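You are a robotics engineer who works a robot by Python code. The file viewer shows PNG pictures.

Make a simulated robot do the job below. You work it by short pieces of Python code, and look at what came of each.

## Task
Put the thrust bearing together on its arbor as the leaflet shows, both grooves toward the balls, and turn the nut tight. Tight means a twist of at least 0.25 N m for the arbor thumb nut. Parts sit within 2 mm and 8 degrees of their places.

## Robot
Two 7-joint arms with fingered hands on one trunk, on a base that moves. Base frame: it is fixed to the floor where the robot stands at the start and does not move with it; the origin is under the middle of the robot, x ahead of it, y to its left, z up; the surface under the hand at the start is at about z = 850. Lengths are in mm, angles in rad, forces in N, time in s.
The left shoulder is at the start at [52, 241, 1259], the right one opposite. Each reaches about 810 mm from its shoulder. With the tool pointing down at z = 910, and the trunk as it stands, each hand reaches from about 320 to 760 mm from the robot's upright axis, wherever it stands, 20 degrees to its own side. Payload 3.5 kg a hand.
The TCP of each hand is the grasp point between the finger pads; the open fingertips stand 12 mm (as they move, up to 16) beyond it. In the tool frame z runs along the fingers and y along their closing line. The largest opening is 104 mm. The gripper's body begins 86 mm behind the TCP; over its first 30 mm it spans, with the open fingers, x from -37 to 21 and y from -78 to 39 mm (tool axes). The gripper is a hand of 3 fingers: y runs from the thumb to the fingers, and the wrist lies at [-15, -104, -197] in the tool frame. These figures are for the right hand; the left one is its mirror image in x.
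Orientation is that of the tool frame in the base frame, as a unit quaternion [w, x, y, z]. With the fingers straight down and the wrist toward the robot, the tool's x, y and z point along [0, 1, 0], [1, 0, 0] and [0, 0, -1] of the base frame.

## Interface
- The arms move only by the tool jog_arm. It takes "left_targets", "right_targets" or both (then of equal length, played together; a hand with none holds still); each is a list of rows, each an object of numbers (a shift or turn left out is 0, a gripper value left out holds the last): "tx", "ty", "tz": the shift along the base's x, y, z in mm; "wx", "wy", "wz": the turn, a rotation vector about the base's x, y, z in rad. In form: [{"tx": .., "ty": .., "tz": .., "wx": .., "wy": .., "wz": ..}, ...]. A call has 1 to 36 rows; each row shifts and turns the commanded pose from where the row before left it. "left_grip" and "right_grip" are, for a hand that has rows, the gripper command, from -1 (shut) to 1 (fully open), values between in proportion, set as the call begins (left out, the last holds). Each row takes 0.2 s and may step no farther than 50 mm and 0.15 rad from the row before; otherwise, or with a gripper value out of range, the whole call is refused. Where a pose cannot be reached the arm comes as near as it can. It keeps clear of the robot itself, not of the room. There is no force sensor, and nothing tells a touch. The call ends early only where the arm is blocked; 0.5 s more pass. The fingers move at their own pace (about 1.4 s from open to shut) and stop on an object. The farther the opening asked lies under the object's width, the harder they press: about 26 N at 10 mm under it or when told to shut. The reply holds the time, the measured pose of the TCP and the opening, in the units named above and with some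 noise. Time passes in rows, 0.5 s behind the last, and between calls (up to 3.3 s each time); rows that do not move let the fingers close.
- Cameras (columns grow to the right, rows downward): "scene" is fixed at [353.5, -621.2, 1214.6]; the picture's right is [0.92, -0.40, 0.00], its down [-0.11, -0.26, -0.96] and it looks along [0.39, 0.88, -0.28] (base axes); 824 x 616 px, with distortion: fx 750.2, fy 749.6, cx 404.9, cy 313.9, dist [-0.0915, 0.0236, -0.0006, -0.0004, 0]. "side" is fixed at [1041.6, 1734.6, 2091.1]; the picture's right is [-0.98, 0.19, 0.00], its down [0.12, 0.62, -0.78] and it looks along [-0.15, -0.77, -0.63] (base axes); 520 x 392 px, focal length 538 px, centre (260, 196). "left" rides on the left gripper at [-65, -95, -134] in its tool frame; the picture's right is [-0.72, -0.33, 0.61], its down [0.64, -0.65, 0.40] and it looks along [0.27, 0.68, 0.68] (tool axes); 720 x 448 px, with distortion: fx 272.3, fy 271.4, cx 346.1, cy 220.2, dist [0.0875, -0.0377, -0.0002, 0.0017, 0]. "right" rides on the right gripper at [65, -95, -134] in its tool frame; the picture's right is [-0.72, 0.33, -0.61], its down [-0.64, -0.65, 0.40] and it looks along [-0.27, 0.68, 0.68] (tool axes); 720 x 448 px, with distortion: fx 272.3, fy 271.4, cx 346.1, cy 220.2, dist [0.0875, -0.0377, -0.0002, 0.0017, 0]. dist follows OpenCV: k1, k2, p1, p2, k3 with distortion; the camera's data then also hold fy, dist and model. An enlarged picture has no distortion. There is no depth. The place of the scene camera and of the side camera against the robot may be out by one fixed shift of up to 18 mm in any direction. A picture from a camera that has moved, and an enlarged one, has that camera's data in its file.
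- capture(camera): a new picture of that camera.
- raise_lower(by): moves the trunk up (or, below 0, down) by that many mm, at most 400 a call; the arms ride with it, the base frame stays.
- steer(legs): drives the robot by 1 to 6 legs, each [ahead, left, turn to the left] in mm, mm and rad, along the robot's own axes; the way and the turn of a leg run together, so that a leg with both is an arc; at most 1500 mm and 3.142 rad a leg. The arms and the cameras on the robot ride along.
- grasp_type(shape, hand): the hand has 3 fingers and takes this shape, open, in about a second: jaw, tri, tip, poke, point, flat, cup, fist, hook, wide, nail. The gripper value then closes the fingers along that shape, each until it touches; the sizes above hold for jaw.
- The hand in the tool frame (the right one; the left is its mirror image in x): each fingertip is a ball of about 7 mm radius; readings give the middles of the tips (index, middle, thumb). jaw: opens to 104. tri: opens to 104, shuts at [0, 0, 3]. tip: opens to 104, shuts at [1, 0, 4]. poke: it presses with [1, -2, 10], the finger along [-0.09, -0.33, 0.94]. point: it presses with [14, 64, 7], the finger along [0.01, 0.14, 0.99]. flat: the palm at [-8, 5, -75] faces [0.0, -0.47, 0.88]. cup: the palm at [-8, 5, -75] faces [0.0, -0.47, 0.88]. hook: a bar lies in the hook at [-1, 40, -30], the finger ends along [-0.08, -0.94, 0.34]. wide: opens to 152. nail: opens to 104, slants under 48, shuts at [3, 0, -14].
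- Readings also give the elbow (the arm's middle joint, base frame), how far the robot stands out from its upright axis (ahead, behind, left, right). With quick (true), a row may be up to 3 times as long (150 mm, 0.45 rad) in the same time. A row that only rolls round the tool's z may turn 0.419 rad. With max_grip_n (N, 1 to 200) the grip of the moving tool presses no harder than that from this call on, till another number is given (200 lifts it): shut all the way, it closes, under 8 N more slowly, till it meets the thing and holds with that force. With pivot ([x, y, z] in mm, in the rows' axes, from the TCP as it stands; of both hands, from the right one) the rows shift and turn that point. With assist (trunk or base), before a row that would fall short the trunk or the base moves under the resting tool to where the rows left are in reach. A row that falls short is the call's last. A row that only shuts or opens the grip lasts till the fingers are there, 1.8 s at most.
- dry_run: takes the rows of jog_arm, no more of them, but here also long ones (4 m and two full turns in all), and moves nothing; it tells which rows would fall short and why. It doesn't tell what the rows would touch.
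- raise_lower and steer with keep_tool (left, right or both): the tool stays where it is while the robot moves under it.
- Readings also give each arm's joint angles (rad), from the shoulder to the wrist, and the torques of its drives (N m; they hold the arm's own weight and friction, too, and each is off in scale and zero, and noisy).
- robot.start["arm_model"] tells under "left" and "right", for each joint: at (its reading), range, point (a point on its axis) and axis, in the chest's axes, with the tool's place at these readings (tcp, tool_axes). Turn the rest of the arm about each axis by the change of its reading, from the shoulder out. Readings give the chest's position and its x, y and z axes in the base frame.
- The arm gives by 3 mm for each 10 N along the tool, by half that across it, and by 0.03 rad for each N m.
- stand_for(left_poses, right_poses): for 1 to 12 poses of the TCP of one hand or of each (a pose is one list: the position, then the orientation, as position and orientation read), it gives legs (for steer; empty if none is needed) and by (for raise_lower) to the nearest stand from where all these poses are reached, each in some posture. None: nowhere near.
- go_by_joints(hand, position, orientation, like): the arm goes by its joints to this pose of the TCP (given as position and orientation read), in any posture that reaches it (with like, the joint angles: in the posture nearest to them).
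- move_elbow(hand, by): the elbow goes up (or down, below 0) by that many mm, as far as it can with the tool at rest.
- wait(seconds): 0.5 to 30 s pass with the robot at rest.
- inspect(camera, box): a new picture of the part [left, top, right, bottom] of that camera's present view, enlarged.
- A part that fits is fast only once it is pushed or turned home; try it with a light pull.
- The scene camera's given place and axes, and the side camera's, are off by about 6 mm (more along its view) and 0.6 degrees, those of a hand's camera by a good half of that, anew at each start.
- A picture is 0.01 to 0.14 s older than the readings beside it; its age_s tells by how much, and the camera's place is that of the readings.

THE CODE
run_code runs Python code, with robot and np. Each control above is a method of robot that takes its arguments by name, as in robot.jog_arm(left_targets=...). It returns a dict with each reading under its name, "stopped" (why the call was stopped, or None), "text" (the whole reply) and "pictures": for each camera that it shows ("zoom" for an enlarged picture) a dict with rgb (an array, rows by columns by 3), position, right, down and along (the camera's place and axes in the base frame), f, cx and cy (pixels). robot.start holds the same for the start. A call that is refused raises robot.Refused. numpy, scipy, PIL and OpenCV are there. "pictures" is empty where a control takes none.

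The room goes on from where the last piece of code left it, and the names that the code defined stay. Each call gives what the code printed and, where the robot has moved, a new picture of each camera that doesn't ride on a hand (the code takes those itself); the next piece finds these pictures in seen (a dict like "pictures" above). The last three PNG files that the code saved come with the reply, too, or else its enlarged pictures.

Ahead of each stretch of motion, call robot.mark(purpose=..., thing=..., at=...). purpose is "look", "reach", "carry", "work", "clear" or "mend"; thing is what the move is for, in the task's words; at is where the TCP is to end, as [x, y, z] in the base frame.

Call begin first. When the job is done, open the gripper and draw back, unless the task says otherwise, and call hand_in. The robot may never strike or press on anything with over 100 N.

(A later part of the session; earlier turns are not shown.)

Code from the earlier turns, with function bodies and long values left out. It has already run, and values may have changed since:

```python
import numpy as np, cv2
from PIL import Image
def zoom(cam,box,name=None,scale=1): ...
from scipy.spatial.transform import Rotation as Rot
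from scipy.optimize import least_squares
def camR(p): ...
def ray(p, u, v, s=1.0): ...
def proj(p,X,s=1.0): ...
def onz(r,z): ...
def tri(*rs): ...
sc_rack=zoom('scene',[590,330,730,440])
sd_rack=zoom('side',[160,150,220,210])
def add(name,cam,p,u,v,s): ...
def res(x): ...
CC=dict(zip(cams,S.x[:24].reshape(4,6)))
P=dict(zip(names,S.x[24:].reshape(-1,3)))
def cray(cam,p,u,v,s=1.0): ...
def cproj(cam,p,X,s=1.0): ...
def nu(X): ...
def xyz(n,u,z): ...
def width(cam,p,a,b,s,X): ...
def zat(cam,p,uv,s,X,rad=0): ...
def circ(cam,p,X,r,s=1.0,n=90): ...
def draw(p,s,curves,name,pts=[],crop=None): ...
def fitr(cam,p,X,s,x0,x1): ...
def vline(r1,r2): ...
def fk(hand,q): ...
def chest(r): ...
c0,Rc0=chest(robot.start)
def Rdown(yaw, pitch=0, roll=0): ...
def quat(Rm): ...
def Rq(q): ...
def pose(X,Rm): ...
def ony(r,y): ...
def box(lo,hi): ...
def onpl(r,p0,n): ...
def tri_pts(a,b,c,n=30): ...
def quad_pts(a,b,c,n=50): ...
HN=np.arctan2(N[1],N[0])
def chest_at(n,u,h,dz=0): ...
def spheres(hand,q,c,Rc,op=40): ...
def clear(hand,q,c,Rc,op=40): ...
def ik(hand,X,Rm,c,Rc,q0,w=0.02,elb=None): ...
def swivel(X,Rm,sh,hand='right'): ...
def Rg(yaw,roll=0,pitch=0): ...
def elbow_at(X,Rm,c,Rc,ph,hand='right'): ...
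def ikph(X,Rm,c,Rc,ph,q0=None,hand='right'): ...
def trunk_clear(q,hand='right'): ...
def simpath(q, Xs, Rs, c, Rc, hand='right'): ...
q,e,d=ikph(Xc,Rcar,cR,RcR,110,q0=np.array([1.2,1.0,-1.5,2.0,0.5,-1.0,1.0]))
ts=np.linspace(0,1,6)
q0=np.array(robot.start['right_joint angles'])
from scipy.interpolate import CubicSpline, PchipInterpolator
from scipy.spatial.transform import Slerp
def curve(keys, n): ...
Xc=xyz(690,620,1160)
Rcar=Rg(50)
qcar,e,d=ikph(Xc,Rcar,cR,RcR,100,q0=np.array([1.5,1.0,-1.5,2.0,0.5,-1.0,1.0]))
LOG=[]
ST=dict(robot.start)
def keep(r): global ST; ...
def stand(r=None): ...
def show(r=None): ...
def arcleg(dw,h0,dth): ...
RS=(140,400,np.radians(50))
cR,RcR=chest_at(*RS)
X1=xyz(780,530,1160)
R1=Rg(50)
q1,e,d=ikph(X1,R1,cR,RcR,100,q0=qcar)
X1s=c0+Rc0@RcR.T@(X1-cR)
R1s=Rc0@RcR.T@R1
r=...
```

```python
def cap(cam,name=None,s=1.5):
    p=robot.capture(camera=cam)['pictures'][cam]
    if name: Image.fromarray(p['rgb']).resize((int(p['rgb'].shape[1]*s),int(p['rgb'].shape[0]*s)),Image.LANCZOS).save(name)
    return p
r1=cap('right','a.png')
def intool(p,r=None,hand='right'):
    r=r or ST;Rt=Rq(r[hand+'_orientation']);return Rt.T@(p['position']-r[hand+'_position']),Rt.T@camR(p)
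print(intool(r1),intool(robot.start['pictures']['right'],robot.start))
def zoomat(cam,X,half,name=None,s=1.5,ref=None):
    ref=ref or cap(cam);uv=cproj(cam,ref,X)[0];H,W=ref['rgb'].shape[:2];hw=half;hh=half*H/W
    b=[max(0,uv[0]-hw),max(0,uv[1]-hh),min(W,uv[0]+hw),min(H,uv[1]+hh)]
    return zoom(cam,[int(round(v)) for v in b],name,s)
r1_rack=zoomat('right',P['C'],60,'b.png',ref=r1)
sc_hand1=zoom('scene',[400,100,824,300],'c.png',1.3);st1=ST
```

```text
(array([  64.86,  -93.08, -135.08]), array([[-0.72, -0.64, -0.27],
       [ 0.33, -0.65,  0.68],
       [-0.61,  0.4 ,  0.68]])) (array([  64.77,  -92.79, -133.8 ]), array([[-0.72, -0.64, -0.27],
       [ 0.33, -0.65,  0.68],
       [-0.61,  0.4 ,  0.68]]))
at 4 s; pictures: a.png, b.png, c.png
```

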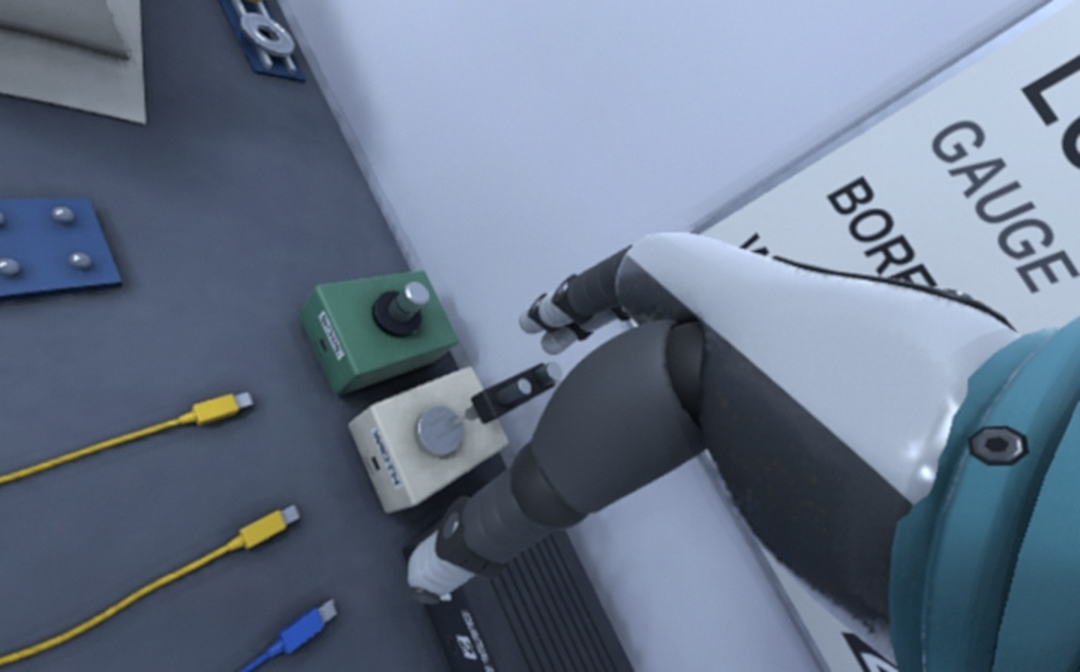

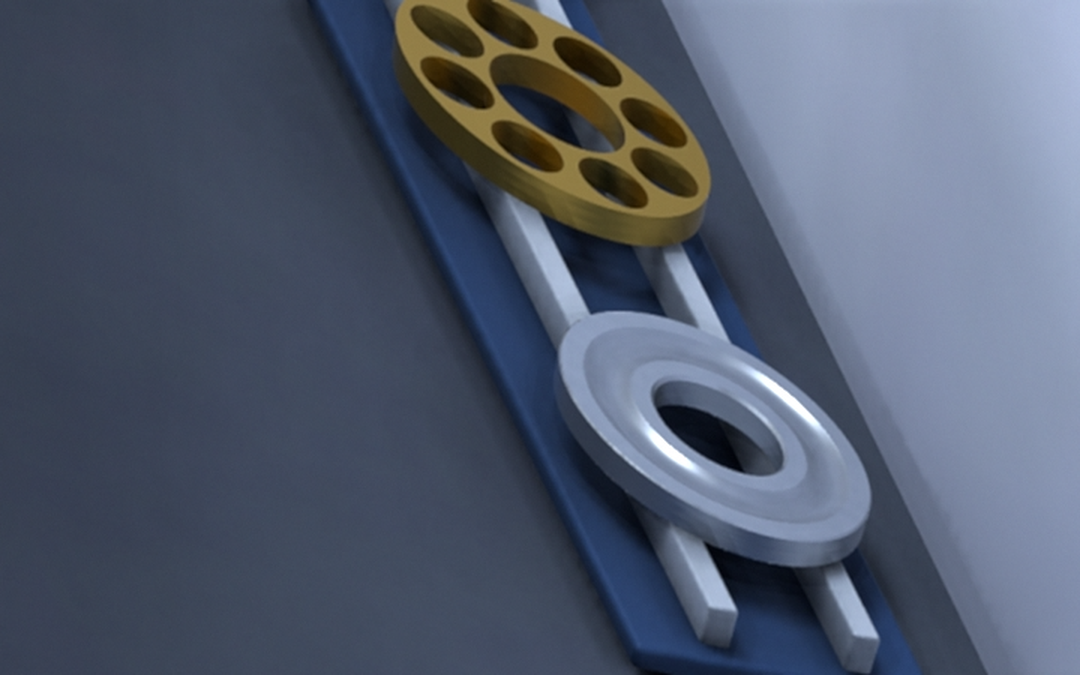

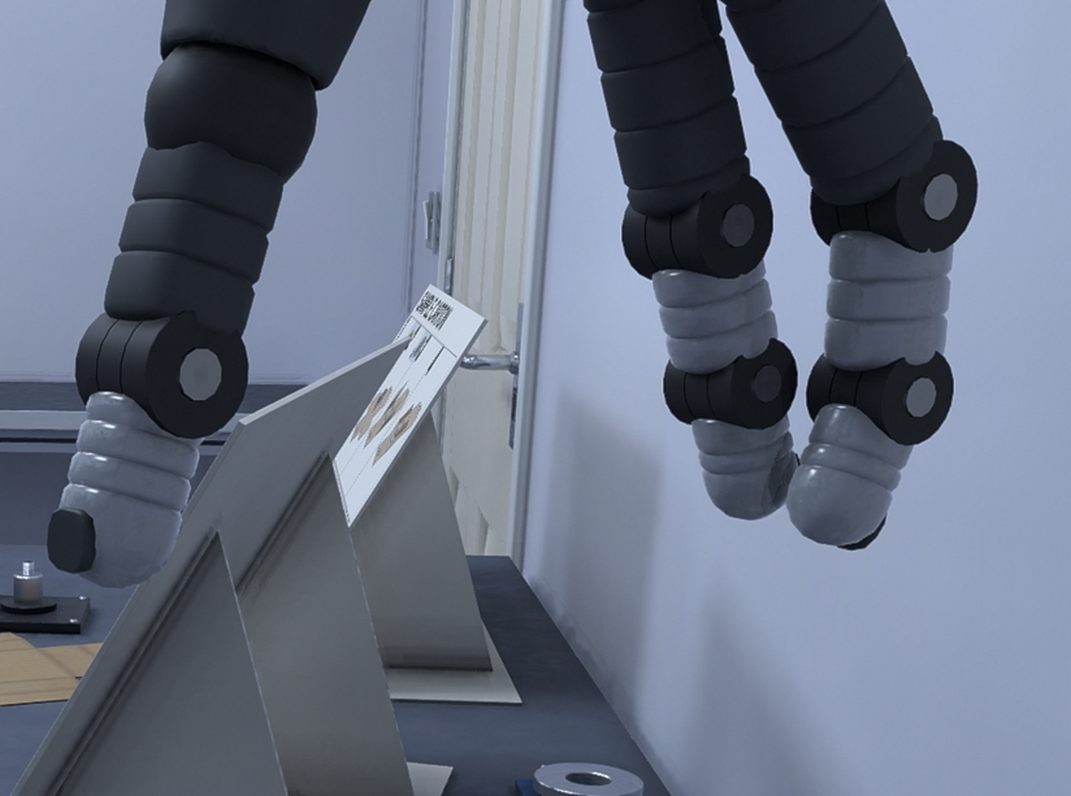

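```python
r1_ball=zoom('right',[0,110,110,210])
def goto_stand(n,u,h,first=None):
    x,y,h0=ST['robot x, y, heading'];tgt=xyz(n,u,0);dw=tgt-np.array([x,y,0]);dth=HN+np.radians(h)-h0
    if first: legs=[arcleg(dw*first,h0,dth),arcleg(dw*(1-first),h0+dth,0)]
    else: legs=[arcleg(dw,h0,dth)]
    print(np.round(legs,3));return keep(robot.steer(legs=legs))
robot.mark(purpose='reach',thing='lower grooved washer',at=[float(v) for v in X1])
r=goto_stand(140,400,50,first=0.35);print(r['text']);show()
r2=cap('right','a.png');print(intool(r2))
```

```text
[[128.1   74.6    0.34]
 [256.46  96.53   0.  ]]
t: 7.3
left_position: [684.8, 565.9, 1018.4]
left_orientation: [0.0, 0.58, 0.815, 0.0]
left_grip_width: 103.6
left_shape: jaw
left_fingertips: [[-5.7, 57.5, 3.7], [11.2, 58.6, 3.9], [0.3, -59.6, 1.9]]
left_joint angles: [0.494, 0.103, -0.307, 2.269, 0.026, -2.009, 0.333]
left_joint torques: [9.23, -0.84, 1.17, 2.62, -0.07, 0.48, -0.05]
left_elbow: [415.4, 579.3, 994.9]
right_position: [935.1, 50.3, 1159.1]
right_orientation: [0.0, 0.58, 0.815, -0.002]
right_grip_width: 103.8
right_shape: jaw
right_fingertips: [[7.0, 57.5, 2.9], [-10.6, 60.4, 3.6], [-0.2, -59.2, 2.8]]
right_joint angles: [2.492, 1.239, -2.265, 1.773, 1.525, -1.054, 0.524]
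right_joint torques: [7.07, -5.85, 8.98, -0.86, -0.22, 0.67, 0.02]
right_elbow: [624.3, -176.2, 1336.0]
trunk travel left (down, up): [-354.0, 400.0]
robot x, y, heading: [319.3, 268.5, 0.335]
stands out: [588.0, 240.0, 323.0, 588.0]
chest position: [347.3, 278.4, 1259.9]
chest axes: [[0.9411, 0.3264, -0.0884], [-0.3277, 0.9448, -0.0001], [0.0835, 0.0291, 0.9961]]
t 7.3 tcp [ 777.8   521.51 1159.1 ] ypr [49.89  0.23 -0.02] w 103.8 elbow [ 627.  168. 1336.] q [ 2.49  1.24 -2.27  1.77  1.52 -1.05  0.52]
   stand [137.04 394.04  49.96] chest z 1259.9 tilt 0.088 leaf 112 26 wall 57 tips [[7.0, 57.5, 2.9], [-10.6, 60.4, 3.6], [-0.2, -59.2, 2.8]]
(array([  65.25,  -95.19, -135.24]), array([[-0.72, -0.64, -0.27],
       [ 0.33, -0.65,  0.68],
       [-0.61,  0.4 ,  0.68]]))
at 7 s; pictures: scene, side, a.png
```

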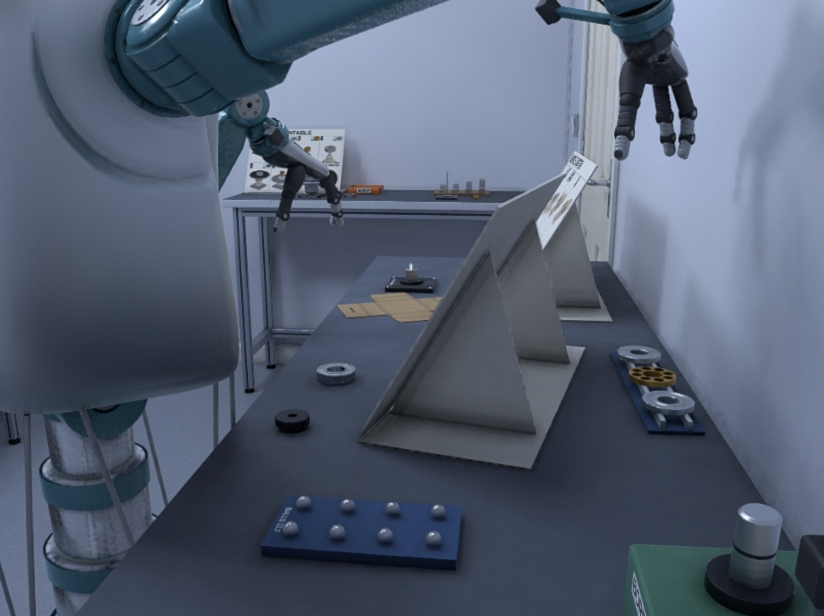

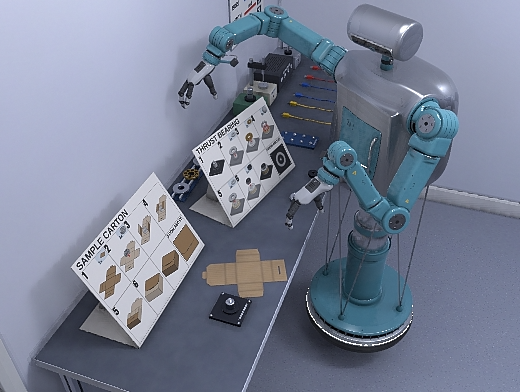

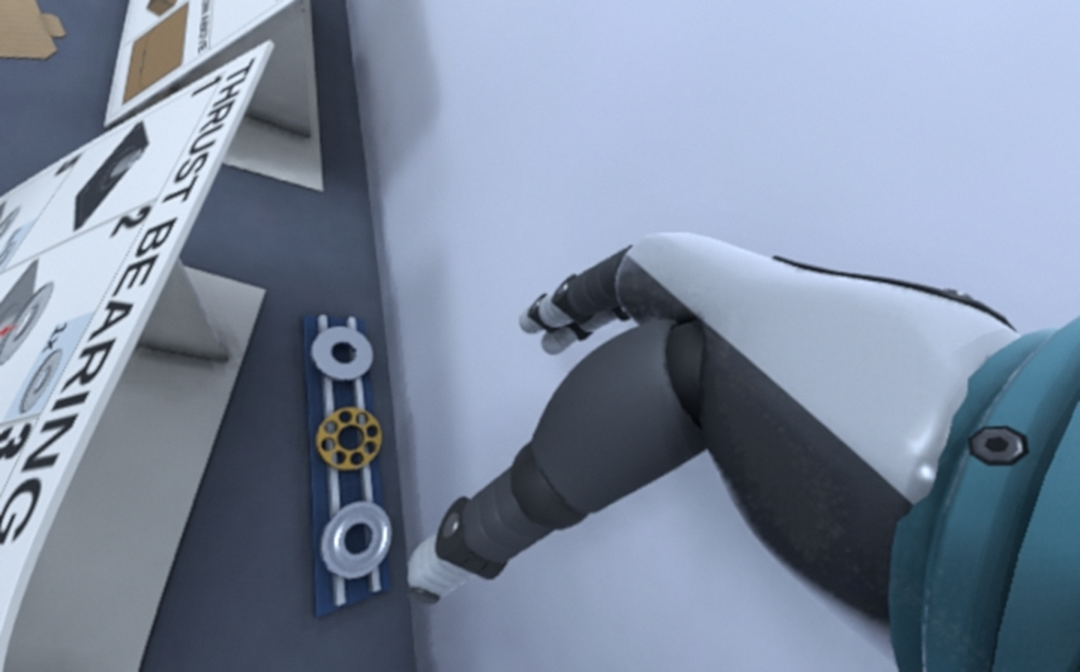

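```python
from scipy.ndimage import map_coordinates, gaussian_filter
def fixcam(cam,p):
    k=CC[cam];q=dict(p);Rk=Rot.from_rotvec(k[3:]).as_matrix();q['position']=p['position']+k[:3]
    Uu,_,Vt=np.linalg.svd(Rk@camR(p));M=Uu@Vt
    q['right'],q['down'],q['along']=M.T;return q
def edgefit(p,model,x0,search=(8,4,2.5),sig=1.2,minG=1.5,prior=None,fs=0.5,verbose=False):
    # model(x)-> (pts Nx3, tangents Nx3); returns x, rms, edge points
    im=np.stack([gaussian_filter(p['rgb'][...,i].astype(float),sig) for i in range(3)],-1);H,W=im.shape[:2]
    x=np.array(x0,float)
    for sr in search:
      for it in range(2):
        X,T=model(x);uv=proj(p,X);t=proj(p,X+0.05*T)-uv;t/=np.linalg.norm(t,axis=1)[:,None];nrm=np.stack([-t[:,1],t[:,0]],1)
        s=np.arange(-sr-1,sr+1.01,0.25);Q=uv[:,None,:]+s[None,:,None]*nrm[:,None,:]
        prof=np.stack([map_coordinates(im[...,i],[Q[...,1],Q[...,0]],order=1,mode='nearest') for i in range(3)],-1)
        G=np.linalg.norm(prof[:,8:]-prof[:,:-8],axis=2)/2;sg=s[4:-4]
        k=(G*np.exp(-0.5*(sg/(1.2*sr))**2)).argmax(1);g=G[np.arange(len(k)),k]
        ok=(g>minG)&(k>0)&(k<len(sg)-1)&(uv[:,0]>3)&(uv[:,0]<W-4)&(uv[:,1]>3)&(uv[:,1]<H-4)
        E=uv+sg[k][:,None]*nrm
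        def f(y):
            e=((proj(p,model(y)[0])-E)*nrm).sum(1)[ok]
            return e if prior is None else np.r_[e,prior(y)]
        so=least_squares(f,x,loss='cauchy',f_scale=max(fs,sr/5));x=so.x
    e=so.fun[:ok.sum()];inl=np.abs(e)<1.0
    return x,(round(float(np.sqrt(np.mean(e[inl]**2))),2),round(float(inl.sum()/len(ok)),2)),E[ok][inl]
def cpts(c,r,n=60,a0=0,a1=2*np.pi,Rm=np.eye(3)):
    t=np.linspace(a0,a1,n,endpoint=False);return np.array(c)+(r*np.stack([np.cos(t),np.sin(t),0*t],1))@Rm.T,np.stack([-np.sin(t),np.cos(t),0*t],1)@Rm.T
def cat(L): return np.vstack([a for a,b in L]),np.vstack([b for a,b in L])
def cage_model(c,ang,Ro=30,Ri=12.8,Rp=21,rp=6.75,Rm=np.eye(3)):
    L=[cpts(c,Ro,80,Rm=Rm),cpts(c,Ri,40,Rm=Rm)]
    for k in range(8):
        a=ang+k*np.pi/4;L.append(cpts(np.array(c)+Rm@(Rp*np.array([np.cos(a),np.sin(a),0])),rp,24,Rm=Rm))
    return cat(L)
r2_C=zoomat('right',P['C'],60,'a.png',ref=r2);r2_W1=zoomat('right',P['W1'],60,'b.png',ref=r2);st2=ST
pc=fixcam('scene',sc_rack)
pk=onz(ray(pc,520,356,1.3),872.2)-P['C'];a0=np.arctan2(pk[1],pk[0]);print(np.linalg.norm(pk[:2]),np.degrees(a0))
x,qq,E=edgefit(pc,lambda x:cage_model([x[0],x[1],872.2],*x[2:]),[*P['C'][:2],a0,30,12.8,21,6.75],search=(4,2.5));print(x,qq)
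cg=x.copy();draw(pc,1.3,[proj(pc,cage_model([x[0],x[1],872.2],*x[2:])[0],1.3)],'c.png')
```

```text
20.885983062822604 -109.46413077372641
[995.18  77.88  -1.91  29.73  12.82  21.26   6.6 ] (0.2, 0.98)
at 7 s; pictures: a.png, b.png, c.png
```

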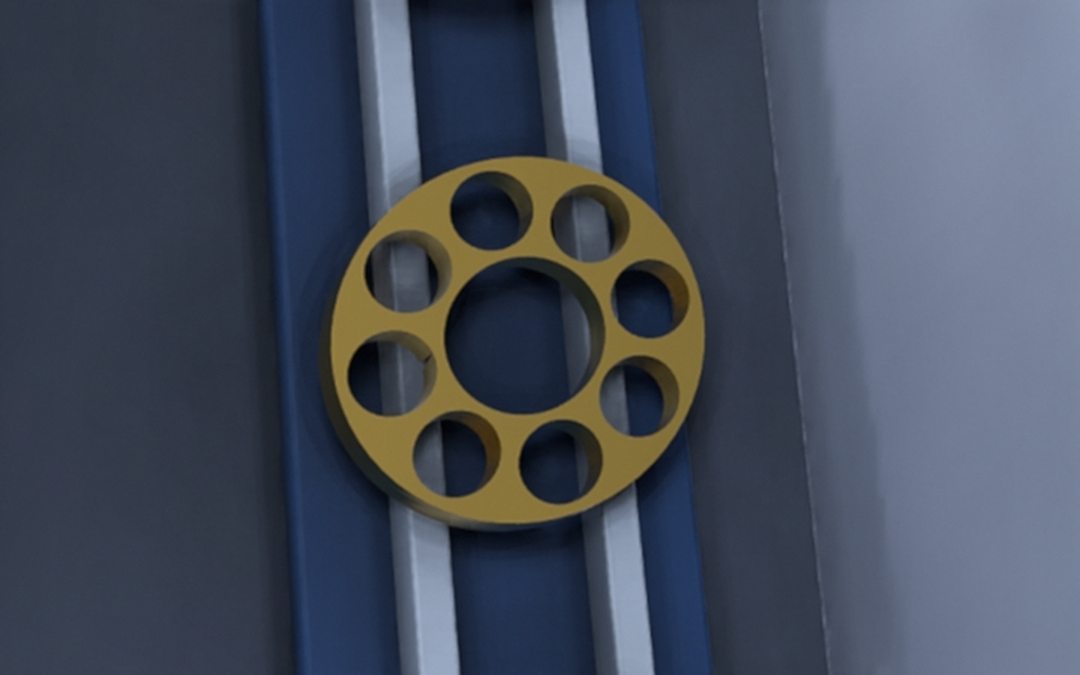

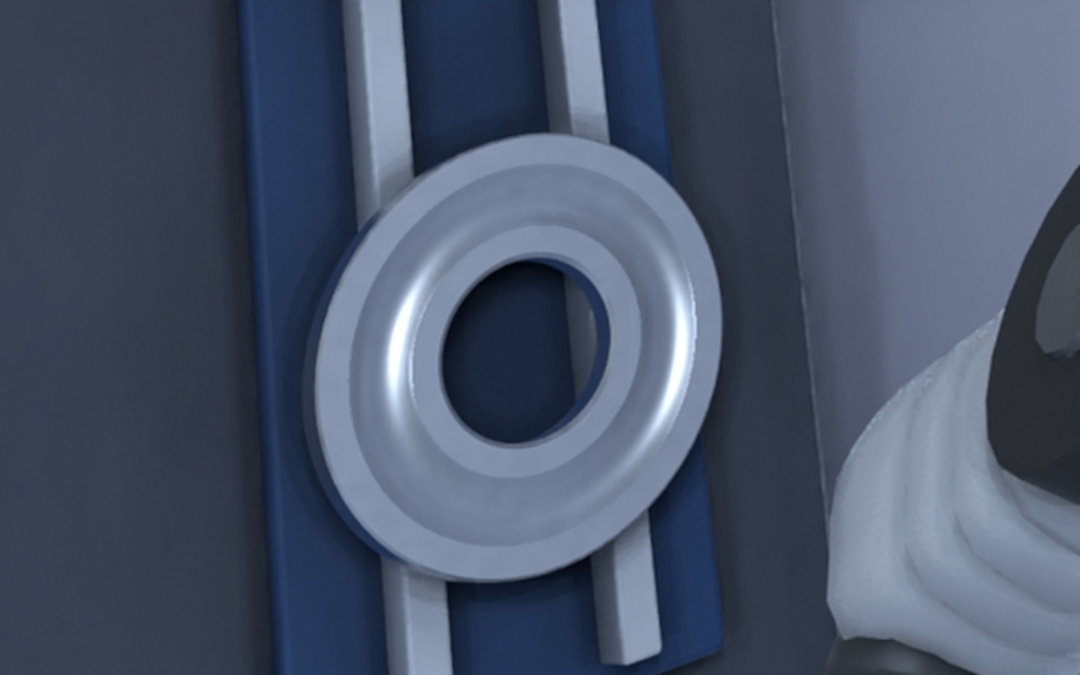

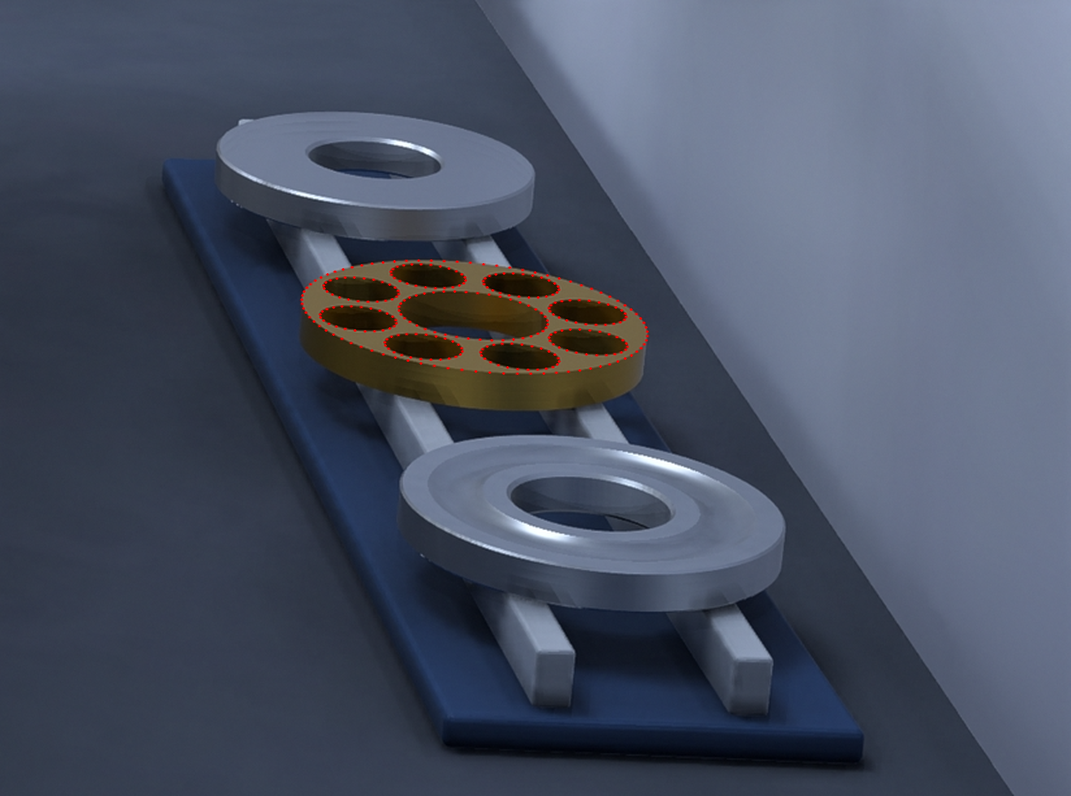

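```python
CG=dict(Ro=29.73,Ri=12.82,Rp=21.26,rp=6.6)
def ortho(p):
    q=dict(p);Uu,_,Vt=np.linalg.svd(camR(p));M=Uu@Vt;q['right'],q['down'],q['along']=M.T;return q
def fit_cage(p,c0,a0,search=(8,4,2.5),tilt=False):
    if tilt: m=lambda x:cage_model(x[:3],x[3],Rm=Rot.from_rotvec([x[4],x[5],0]).as_matrix(),**CG);x0=[*c0,a0,0,0]
    else: m=lambda x:cage_model(x[:3],x[3],**CG);x0=[*c0,a0]
    return edgefit(p,m,x0,search=search)
for nmn,p,uv,s in [('r1',r1_rack,(557,103),1.5),('r2',r2_C,(524,335),1.5)]:
    p=ortho(p);g=onz(ray(p,*uv,s),872.2)
    x,qq,E=fit_cage(p,g,cg[2]);print(nmn,g,x,qq)
    x,qq,E=fit_cage(p,x[:3],x[3],search=(2.5,),tilt=True);print(nmn,x[:4],np.degrees(x[4:]),qq)
p=fixcam('side',sd_rack);x,qq,E=fit_cage(p,P['C'],cg[2],search=(4,2.5));print('side',x,qq)
def washer_model(c,radii=(29.6,25.6,16.9,12.9),Rm=np.eye(3)): return cat([cpts(c,r,int(3*r),Rm=Rm) for r in radii])
p=ortho(r2_W1);g=onz(ray(p,525,351,1.5),872.2);print(g)
x,qq,E=edgefit(p,lambda x:washer_model([x[0],x[1],872.2],x[2:]),[*g[:2],29.6,25.6,16.9,12.9],minG=0.8,search=(5,2.5));print(x,qq)
draw(p,1.5,[proj(p,washer_model([x[0],x[1],872.2],x[2:])[0],1.5)],'a.png')
p=pc;x,qq,E=edgefit(p,lambda x:washer_model([x[0],x[1],872.2],x[2:]),[*P['W1'][:2],29.6,25.6,16.9,12.9],minG=0.8,search=(3,2.5));print(x,qq)
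```

```text
r1 [990.68  70.48 872.2 ] [997.23  75.04 867.53  -1.92] (0.23, 0.93)
r1 [995.71  73.94 868.65  -1.92] [-0.24  0.24] (0.18, 0.93)
r2 [990.37  76.15 872.2 ] [990.19  76.1  873.39  -1.91] (0.23, 1.0)
r2 [990.17  76.11 873.46  -1.92] [-0.37  0.07] (0.23, 1.0)
side [995.65  75.51 870.95  -1.91] (0.26, 0.96)
[945.43  -2.22 872.2 ]
Traceback (most recent call last):
  File "code23", line 16, in <module>
    x,qq,E=edgefit(p,lambda x:washer_model([x[0],x[1],872.2],x[2:]),[*g[:2],29.6,25.6,16.9,12.9],minG=0.8,search=(5,2.5));print(x,qq)
           ~~~~~~~^^^^^^^^^^^^^^^^^^^^^^^^^^^^^^^^^^^^^^^^^^^^^^^^^^^^^^^^^^^^^^^^^^^^^^^^^^^^^^^^^^^^^^^^^^^^^^^^^^^^^^^
  File "code22", line 23, in edgefit
    so=least_squares(f,x,loss='cauchy',f_scale=max(fs,sr/5));x=so.x
  File "code22", line 21, in f
    e=((proj(p,model(y)[0])-E)*nrm).sum(1)[ok]
        ~~~~~~~~~~~~~~~~~~~^~
ValueError: operands could not be broadcast together with shapes (256,2) (252,2)
at 7 s; pictures: none, as the robot has not moved
```

```python
def washer_model(c,radii=(29.6,25.6,16.9,12.9),Rm=np.eye(3)): return cat([cpts(c,r,70,Rm=Rm) for r in radii])
def cur(): return np.array(ST['right_position'],float),Rq(ST['right_orientation'])
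def mkrows(keys,vmax=42,wmax=0.13,start=None,ease=(0.45,0.3),hold=0):
    keys=[start or cur()]+list(keys)
    X=np.array([k[0] for k in keys],float);RR=Rot.from_matrix([k[1] for k in keys])
    seg=np.maximum(np.linalg.norm(np.diff(X,axis=0),axis=1)/vmax,(RR[1:]*RR[:-1].inv()).magnitude()/wmax)+1e-4
    s=np.r_[0,np.cumsum(seg)];f=PchipInterpolator(s,X);sl=Slerp(s,RR)
    n=max(1,int(np.ceil(s[-1])))
    while True:
        w=np.ones(n)
        if n>=3: w[0]=ease[0];w[-1]=ease[1]
        if n>=5: w[1]=(1+ease[0])/2+0.05;w[-2]=(1+ease[1])/2
        t=np.r_[0,np.cumsum(w)];t=np.clip(t/t[-1]*s[-1],0,s[-1]);Xs=f(t);Rs=sl(t)
        d=np.diff(Xs,axis=0);rv=(Rs[1:]*Rs[:-1].inv()).as_rotvec()
        if np.linalg.norm(d,axis=1).max()<=min(49,vmax*1.15) and np.linalg.norm(rv,axis=1).max()<=wmax*1.13: break
        n+=1
    rows=[dict(zip(['tx','ty','tz','wx','wy','wz'],[round(float(v),5) for v in np.r_[a,b]])) for a,b in zip(d,rv)]
    return rows+[{'tx':0.0}]*hold,Xs,Rs.as_matrix()
def gv(w): return float(np.clip(2*w/104-1,-1,1))
def check(Xs,Rs,op=40,r=None):
    r=r or ST;c,Rc=chest(r);o=simpath(np.array(r['right_joint angles']),Xs,Rs,c,Rc)
    print('model: ik err',round(max(a[1] for a in o),1),'leaf',[(round(a[2]),int(a[3])) for a in o],'wall',round(min(a[4] for a in o)),'end q',o[-1][0],'elbow',o[-1][5].round())
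def go(keys,grip=None,mark=None,force=None,dry=False,**kw):
    rows,Xs,Rs=mkrows(keys,**kw)
    if dry:
        check(Xs,Rs);print(len(rows),robot.dry_run(right_targets=rows)['text']);return
    if mark: robot.mark(purpose=mark[0],thing=mark[1],at=[float(v) for v in (mark[2] if len(mark)>2 else Xs[-1])])
    a=dict(right_targets=rows)
    if grip is not None: a['right_grip']=grip
    if force is not None: a['max_grip_n']=force
    r=keep(robot.jog_arm(**a));global CMD;CMD=(Xs[-1],Rs[-1]);show();return r
W1=np.array([947.5,-1.5,872.3])
k=[(xyz(803,502,1100),Rg(50)),(xyz(810,490,1020),Rg(48))]
go(k,dry=True)
go(k,grip=gv(78),mark=('reach','lower grooved washer',W1))
r3=cap('right','a.png');print(intool(r3));st3=ST
```

```text
model: ik err 0.0 leaf [(112, 26), (112, 26), (111, 27), (75, 27), (53, 27), (44, 27)] wall 23 end q [ 2.24  1.32 -2.4   1.73  1.32 -0.71  0.57] elbow [ 631.  161. 1292.]
5 every row is in reach
right fingertips at the last pose, as now bent (base frame): [[1000.0, 29.0, 1018.0], [1006.0, 13.0, 1017.0], [890.0, -11.0, 1019.0]]
t 8.6 tcp [ 811.36  488.19 1017.7 ] ypr [48.42 -0.21  0.25] w 77.7 elbow [ 629.  157. 1272.] q [ 2.03  1.37 -2.14  1.73  1.3  -0.77  0.52]
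   stand [137.14 394.45  49.96] chest z 1257.3 tilt 0.089 leaf 44 27 wall 22 tips [[5.3, 45.7, 4.3], [-11.5, 46.2, 4.5], [0.1, -45.3, 3.4]]
(array([  64.36,  -95.18, -134.42]), array([[-0.72, -0.64, -0.27],
       [ 0.33, -0.65,  0.68],
       [-0.61,  0.4 ,  0.68]]))
at 9 s; pictures: scene, side, a.png
```

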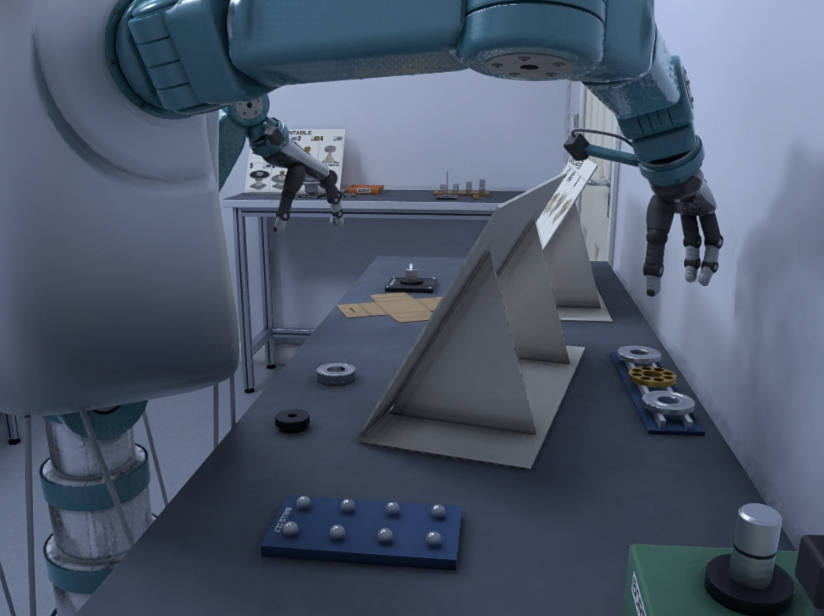

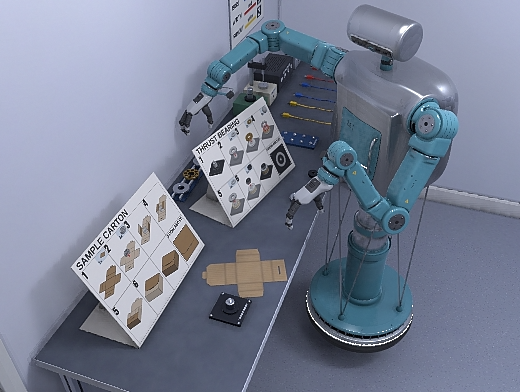

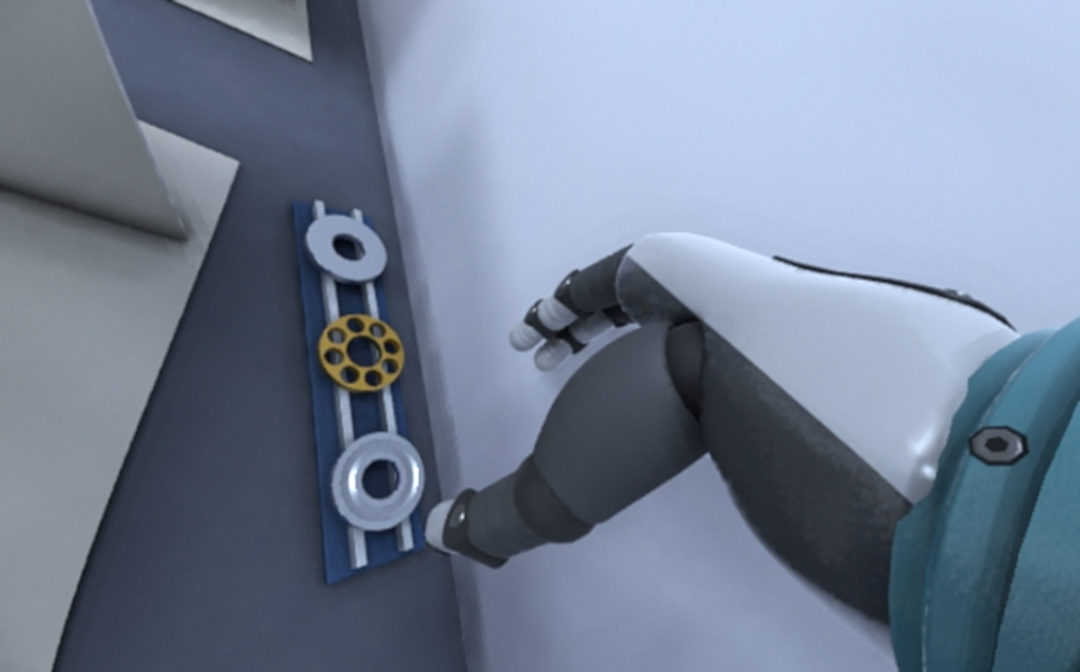

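```python
r3_C=zoomat('right',P['C'],60,ref=r3);r3_W1=zoomat('right',W1,60,ref=r3);r3_W2=zoomat('right',P['W2'],60,ref=r3)
def cage_in(p,guess):
    p=ortho(p);best=None
    # gold blob gives the start
    rgb=p['rgb'].astype(int);m=((rgb[...,0]-rgb[...,2])>40).astype(np.uint8)
    cs,_=cv2.findContours(m,cv2.RETR_EXTERNAL,cv2.CHAIN_APPROX_NONE);cc=max(cs,key=cv2.contourArea);(ex,ey),_,_=cv2.fitEllipse(cc)
    g=onz(ray(p,ex,ey),guess[2]-1.5);g[2]=guess[2]
    return fit_cage(p,g,guess[3],search=(10,6,3,2.5))
x,qq,E=cage_in(r3_C,[0,0,872.2,cg[2]]);print(x,qq)
p=ortho(r3_W1);g=onz(ray(ortho(r3),379,479,1.5),872.2)
x,qq,E=edgefit(p,lambda x:washer_model([x[0],x[1],872.2],x[2:]),[*g[:2],29.6,25.6,16.9,12.9],minG=0.8,search=(5,2.5));print(x,qq)
x,qq,E=edgefit(pc,lambda x:washer_model([x[0],x[1],872.2],x[2:]),[*P['W1'][:2],29.6,25.6,16.9,12.9],minG=0.8,search=(3,2.5));print(x,qq)
k=[(xyz(813,487,960),Rg(42)),(W1+[0,0,33],Rg(32))]
go(k,dry=True,vmax=35)
go(k,vmax=35)
r4=cap('right','a.png');print(intool(r4));st4=ST
sc4=zoom('scene',[600,330,740,435],'b.png',1.3)
```

```text
[990.87  76.56 871.87  -1.91] (0.35, 1.0)
[945.49  -1.3   30.34  24.86  17.84  12.4 ] (0.57, 0.42)
[951.1   -0.02  29.81  25.61  16.91  13.1 ] (0.32, 0.78)
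model: ik err 0.0 leaf [(45, 27), (37, 27), (31, 27), (42, 27), (53, 27), (51, 19)] wall 10 end q [ 1.72  1.24 -2.17  1.67  0.81 -0.66  1.25] elbow [ 645.  193. 1247.]
5 every row is in reach
right fingertips at the last pose, as now bent (base frame): [[993.0, 7.0, 904.0], [993.0, -10.0, 904.0], [901.0, 0.0, 905.0]]
t 10.0 tcp [813.91 484.11 906.7 ] ypr [31.73  0.14 -0.39] w 78.5 elbow [ 643.  195. 1245.] q [ 1.71  1.24 -2.15  1.68  0.79 -0.68  1.26]
   stand [137.14 394.45  49.96] chest z 1257.2 tilt 0.089 leaf 49 19 wall 11 tips [[5.3, 45.7, 4.3], [-11.5, 46.2, 4.5], [-0.2, -46.6, 3.0]]
(array([  63.67,  -94.54, -134.18]), array([[-0.72, -0.64, -0.27],
       [ 0.32, -0.65,  0.69],
       [-0.61,  0.41,  0.68]]))
at 10 s; pictures: scene, side, a.png, b.png
```

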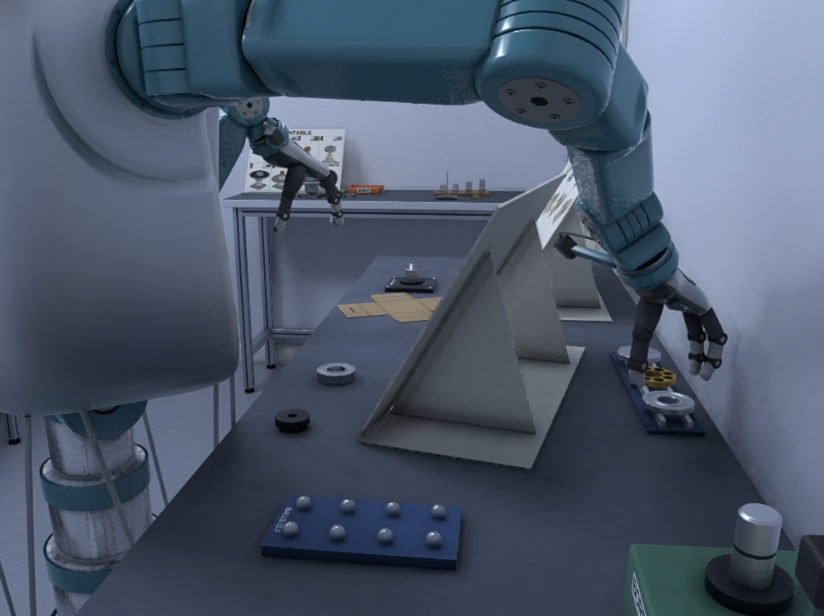

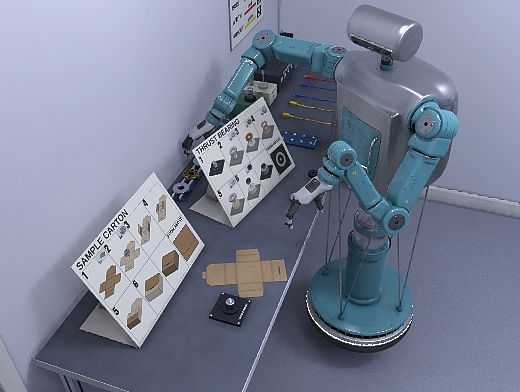

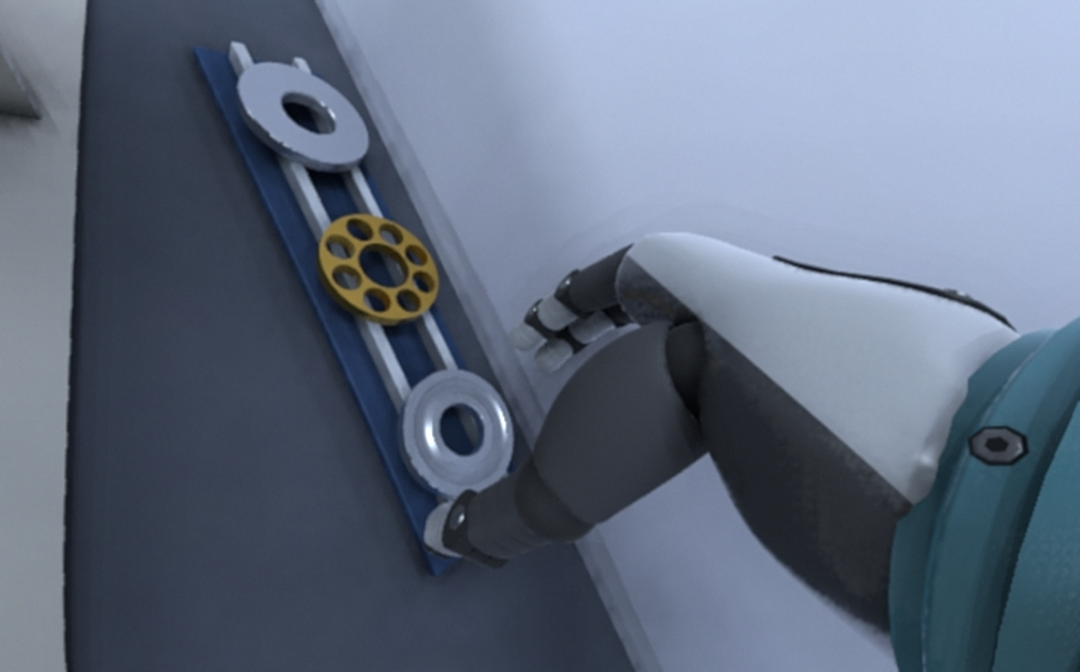

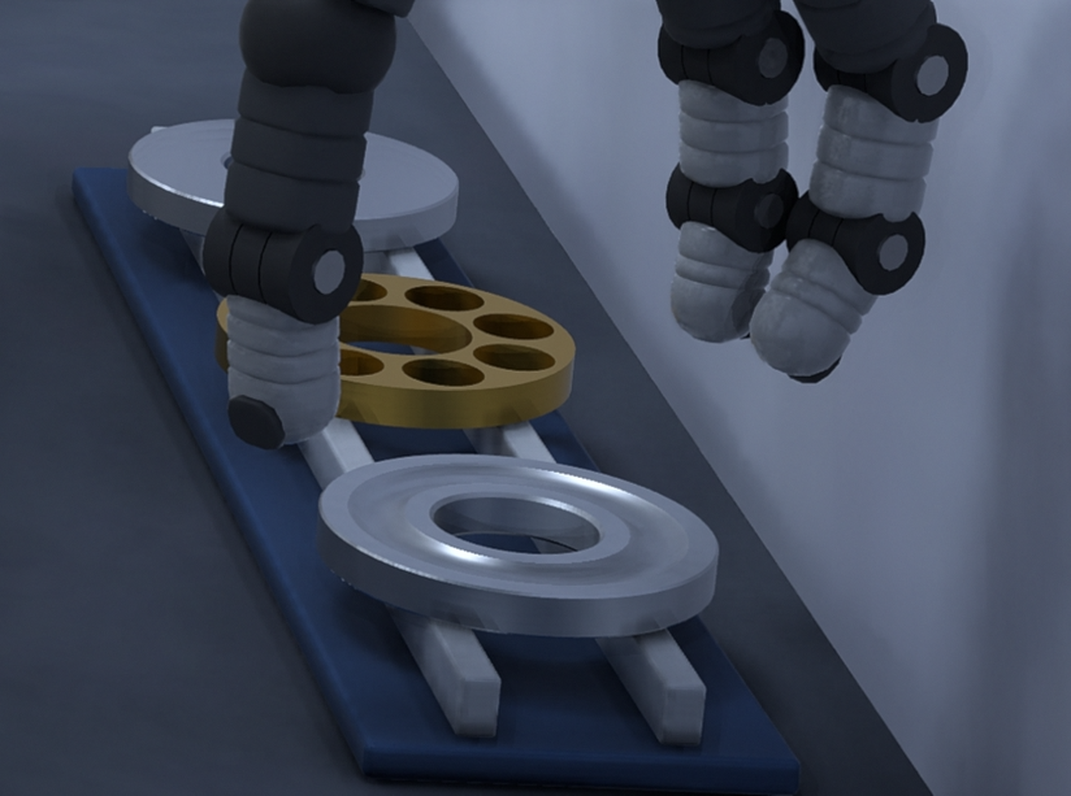

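```python
r4_C=zoomat('right',P['C'],60,ref=r4);r4_W1=zoomat('right',W1,60,'a.png',ref=r4);r4_W2=zoomat('right',P['W2'],60,ref=r4)
r4_f=zoom('right',[310,185,430,260],'b.png',1.5);r4_t=zoom('right',[250,315,370,390],'c.png',1.5)
x,qq,E=cage_in(r4_C,[0,0,872.2,cg[2]]);print(x,qq)
x2,qq,E=fit_cage(ortho(r4_C),x[:3],x[3],search=(2.5,),tilt=True);print(x2[:4],np.degrees(x2[4:]),qq)
p=ortho(r4_W1);g=onz(ray(ortho(r4),461,429,1.5),872.2)
x,qq,E=edgefit(p,lambda x:washer_model(x,(29.8,25.6,16.9,13.1)),g,minG=0.8,search=(8,5,2.5));print(g,x,qq)
```

```text
[990.73  78.84 872.36  -1.86] (0.48, 0.15)
[990.82  78.85 872.21  -1.86] [-0.68 -0.12] (0.52, 0.17)
[947.03   0.21 872.2 ] [947.54  -0.62 873.23] (0.41, 0.73)
at 10 s; pictures: a.png, b.png, c.png
```

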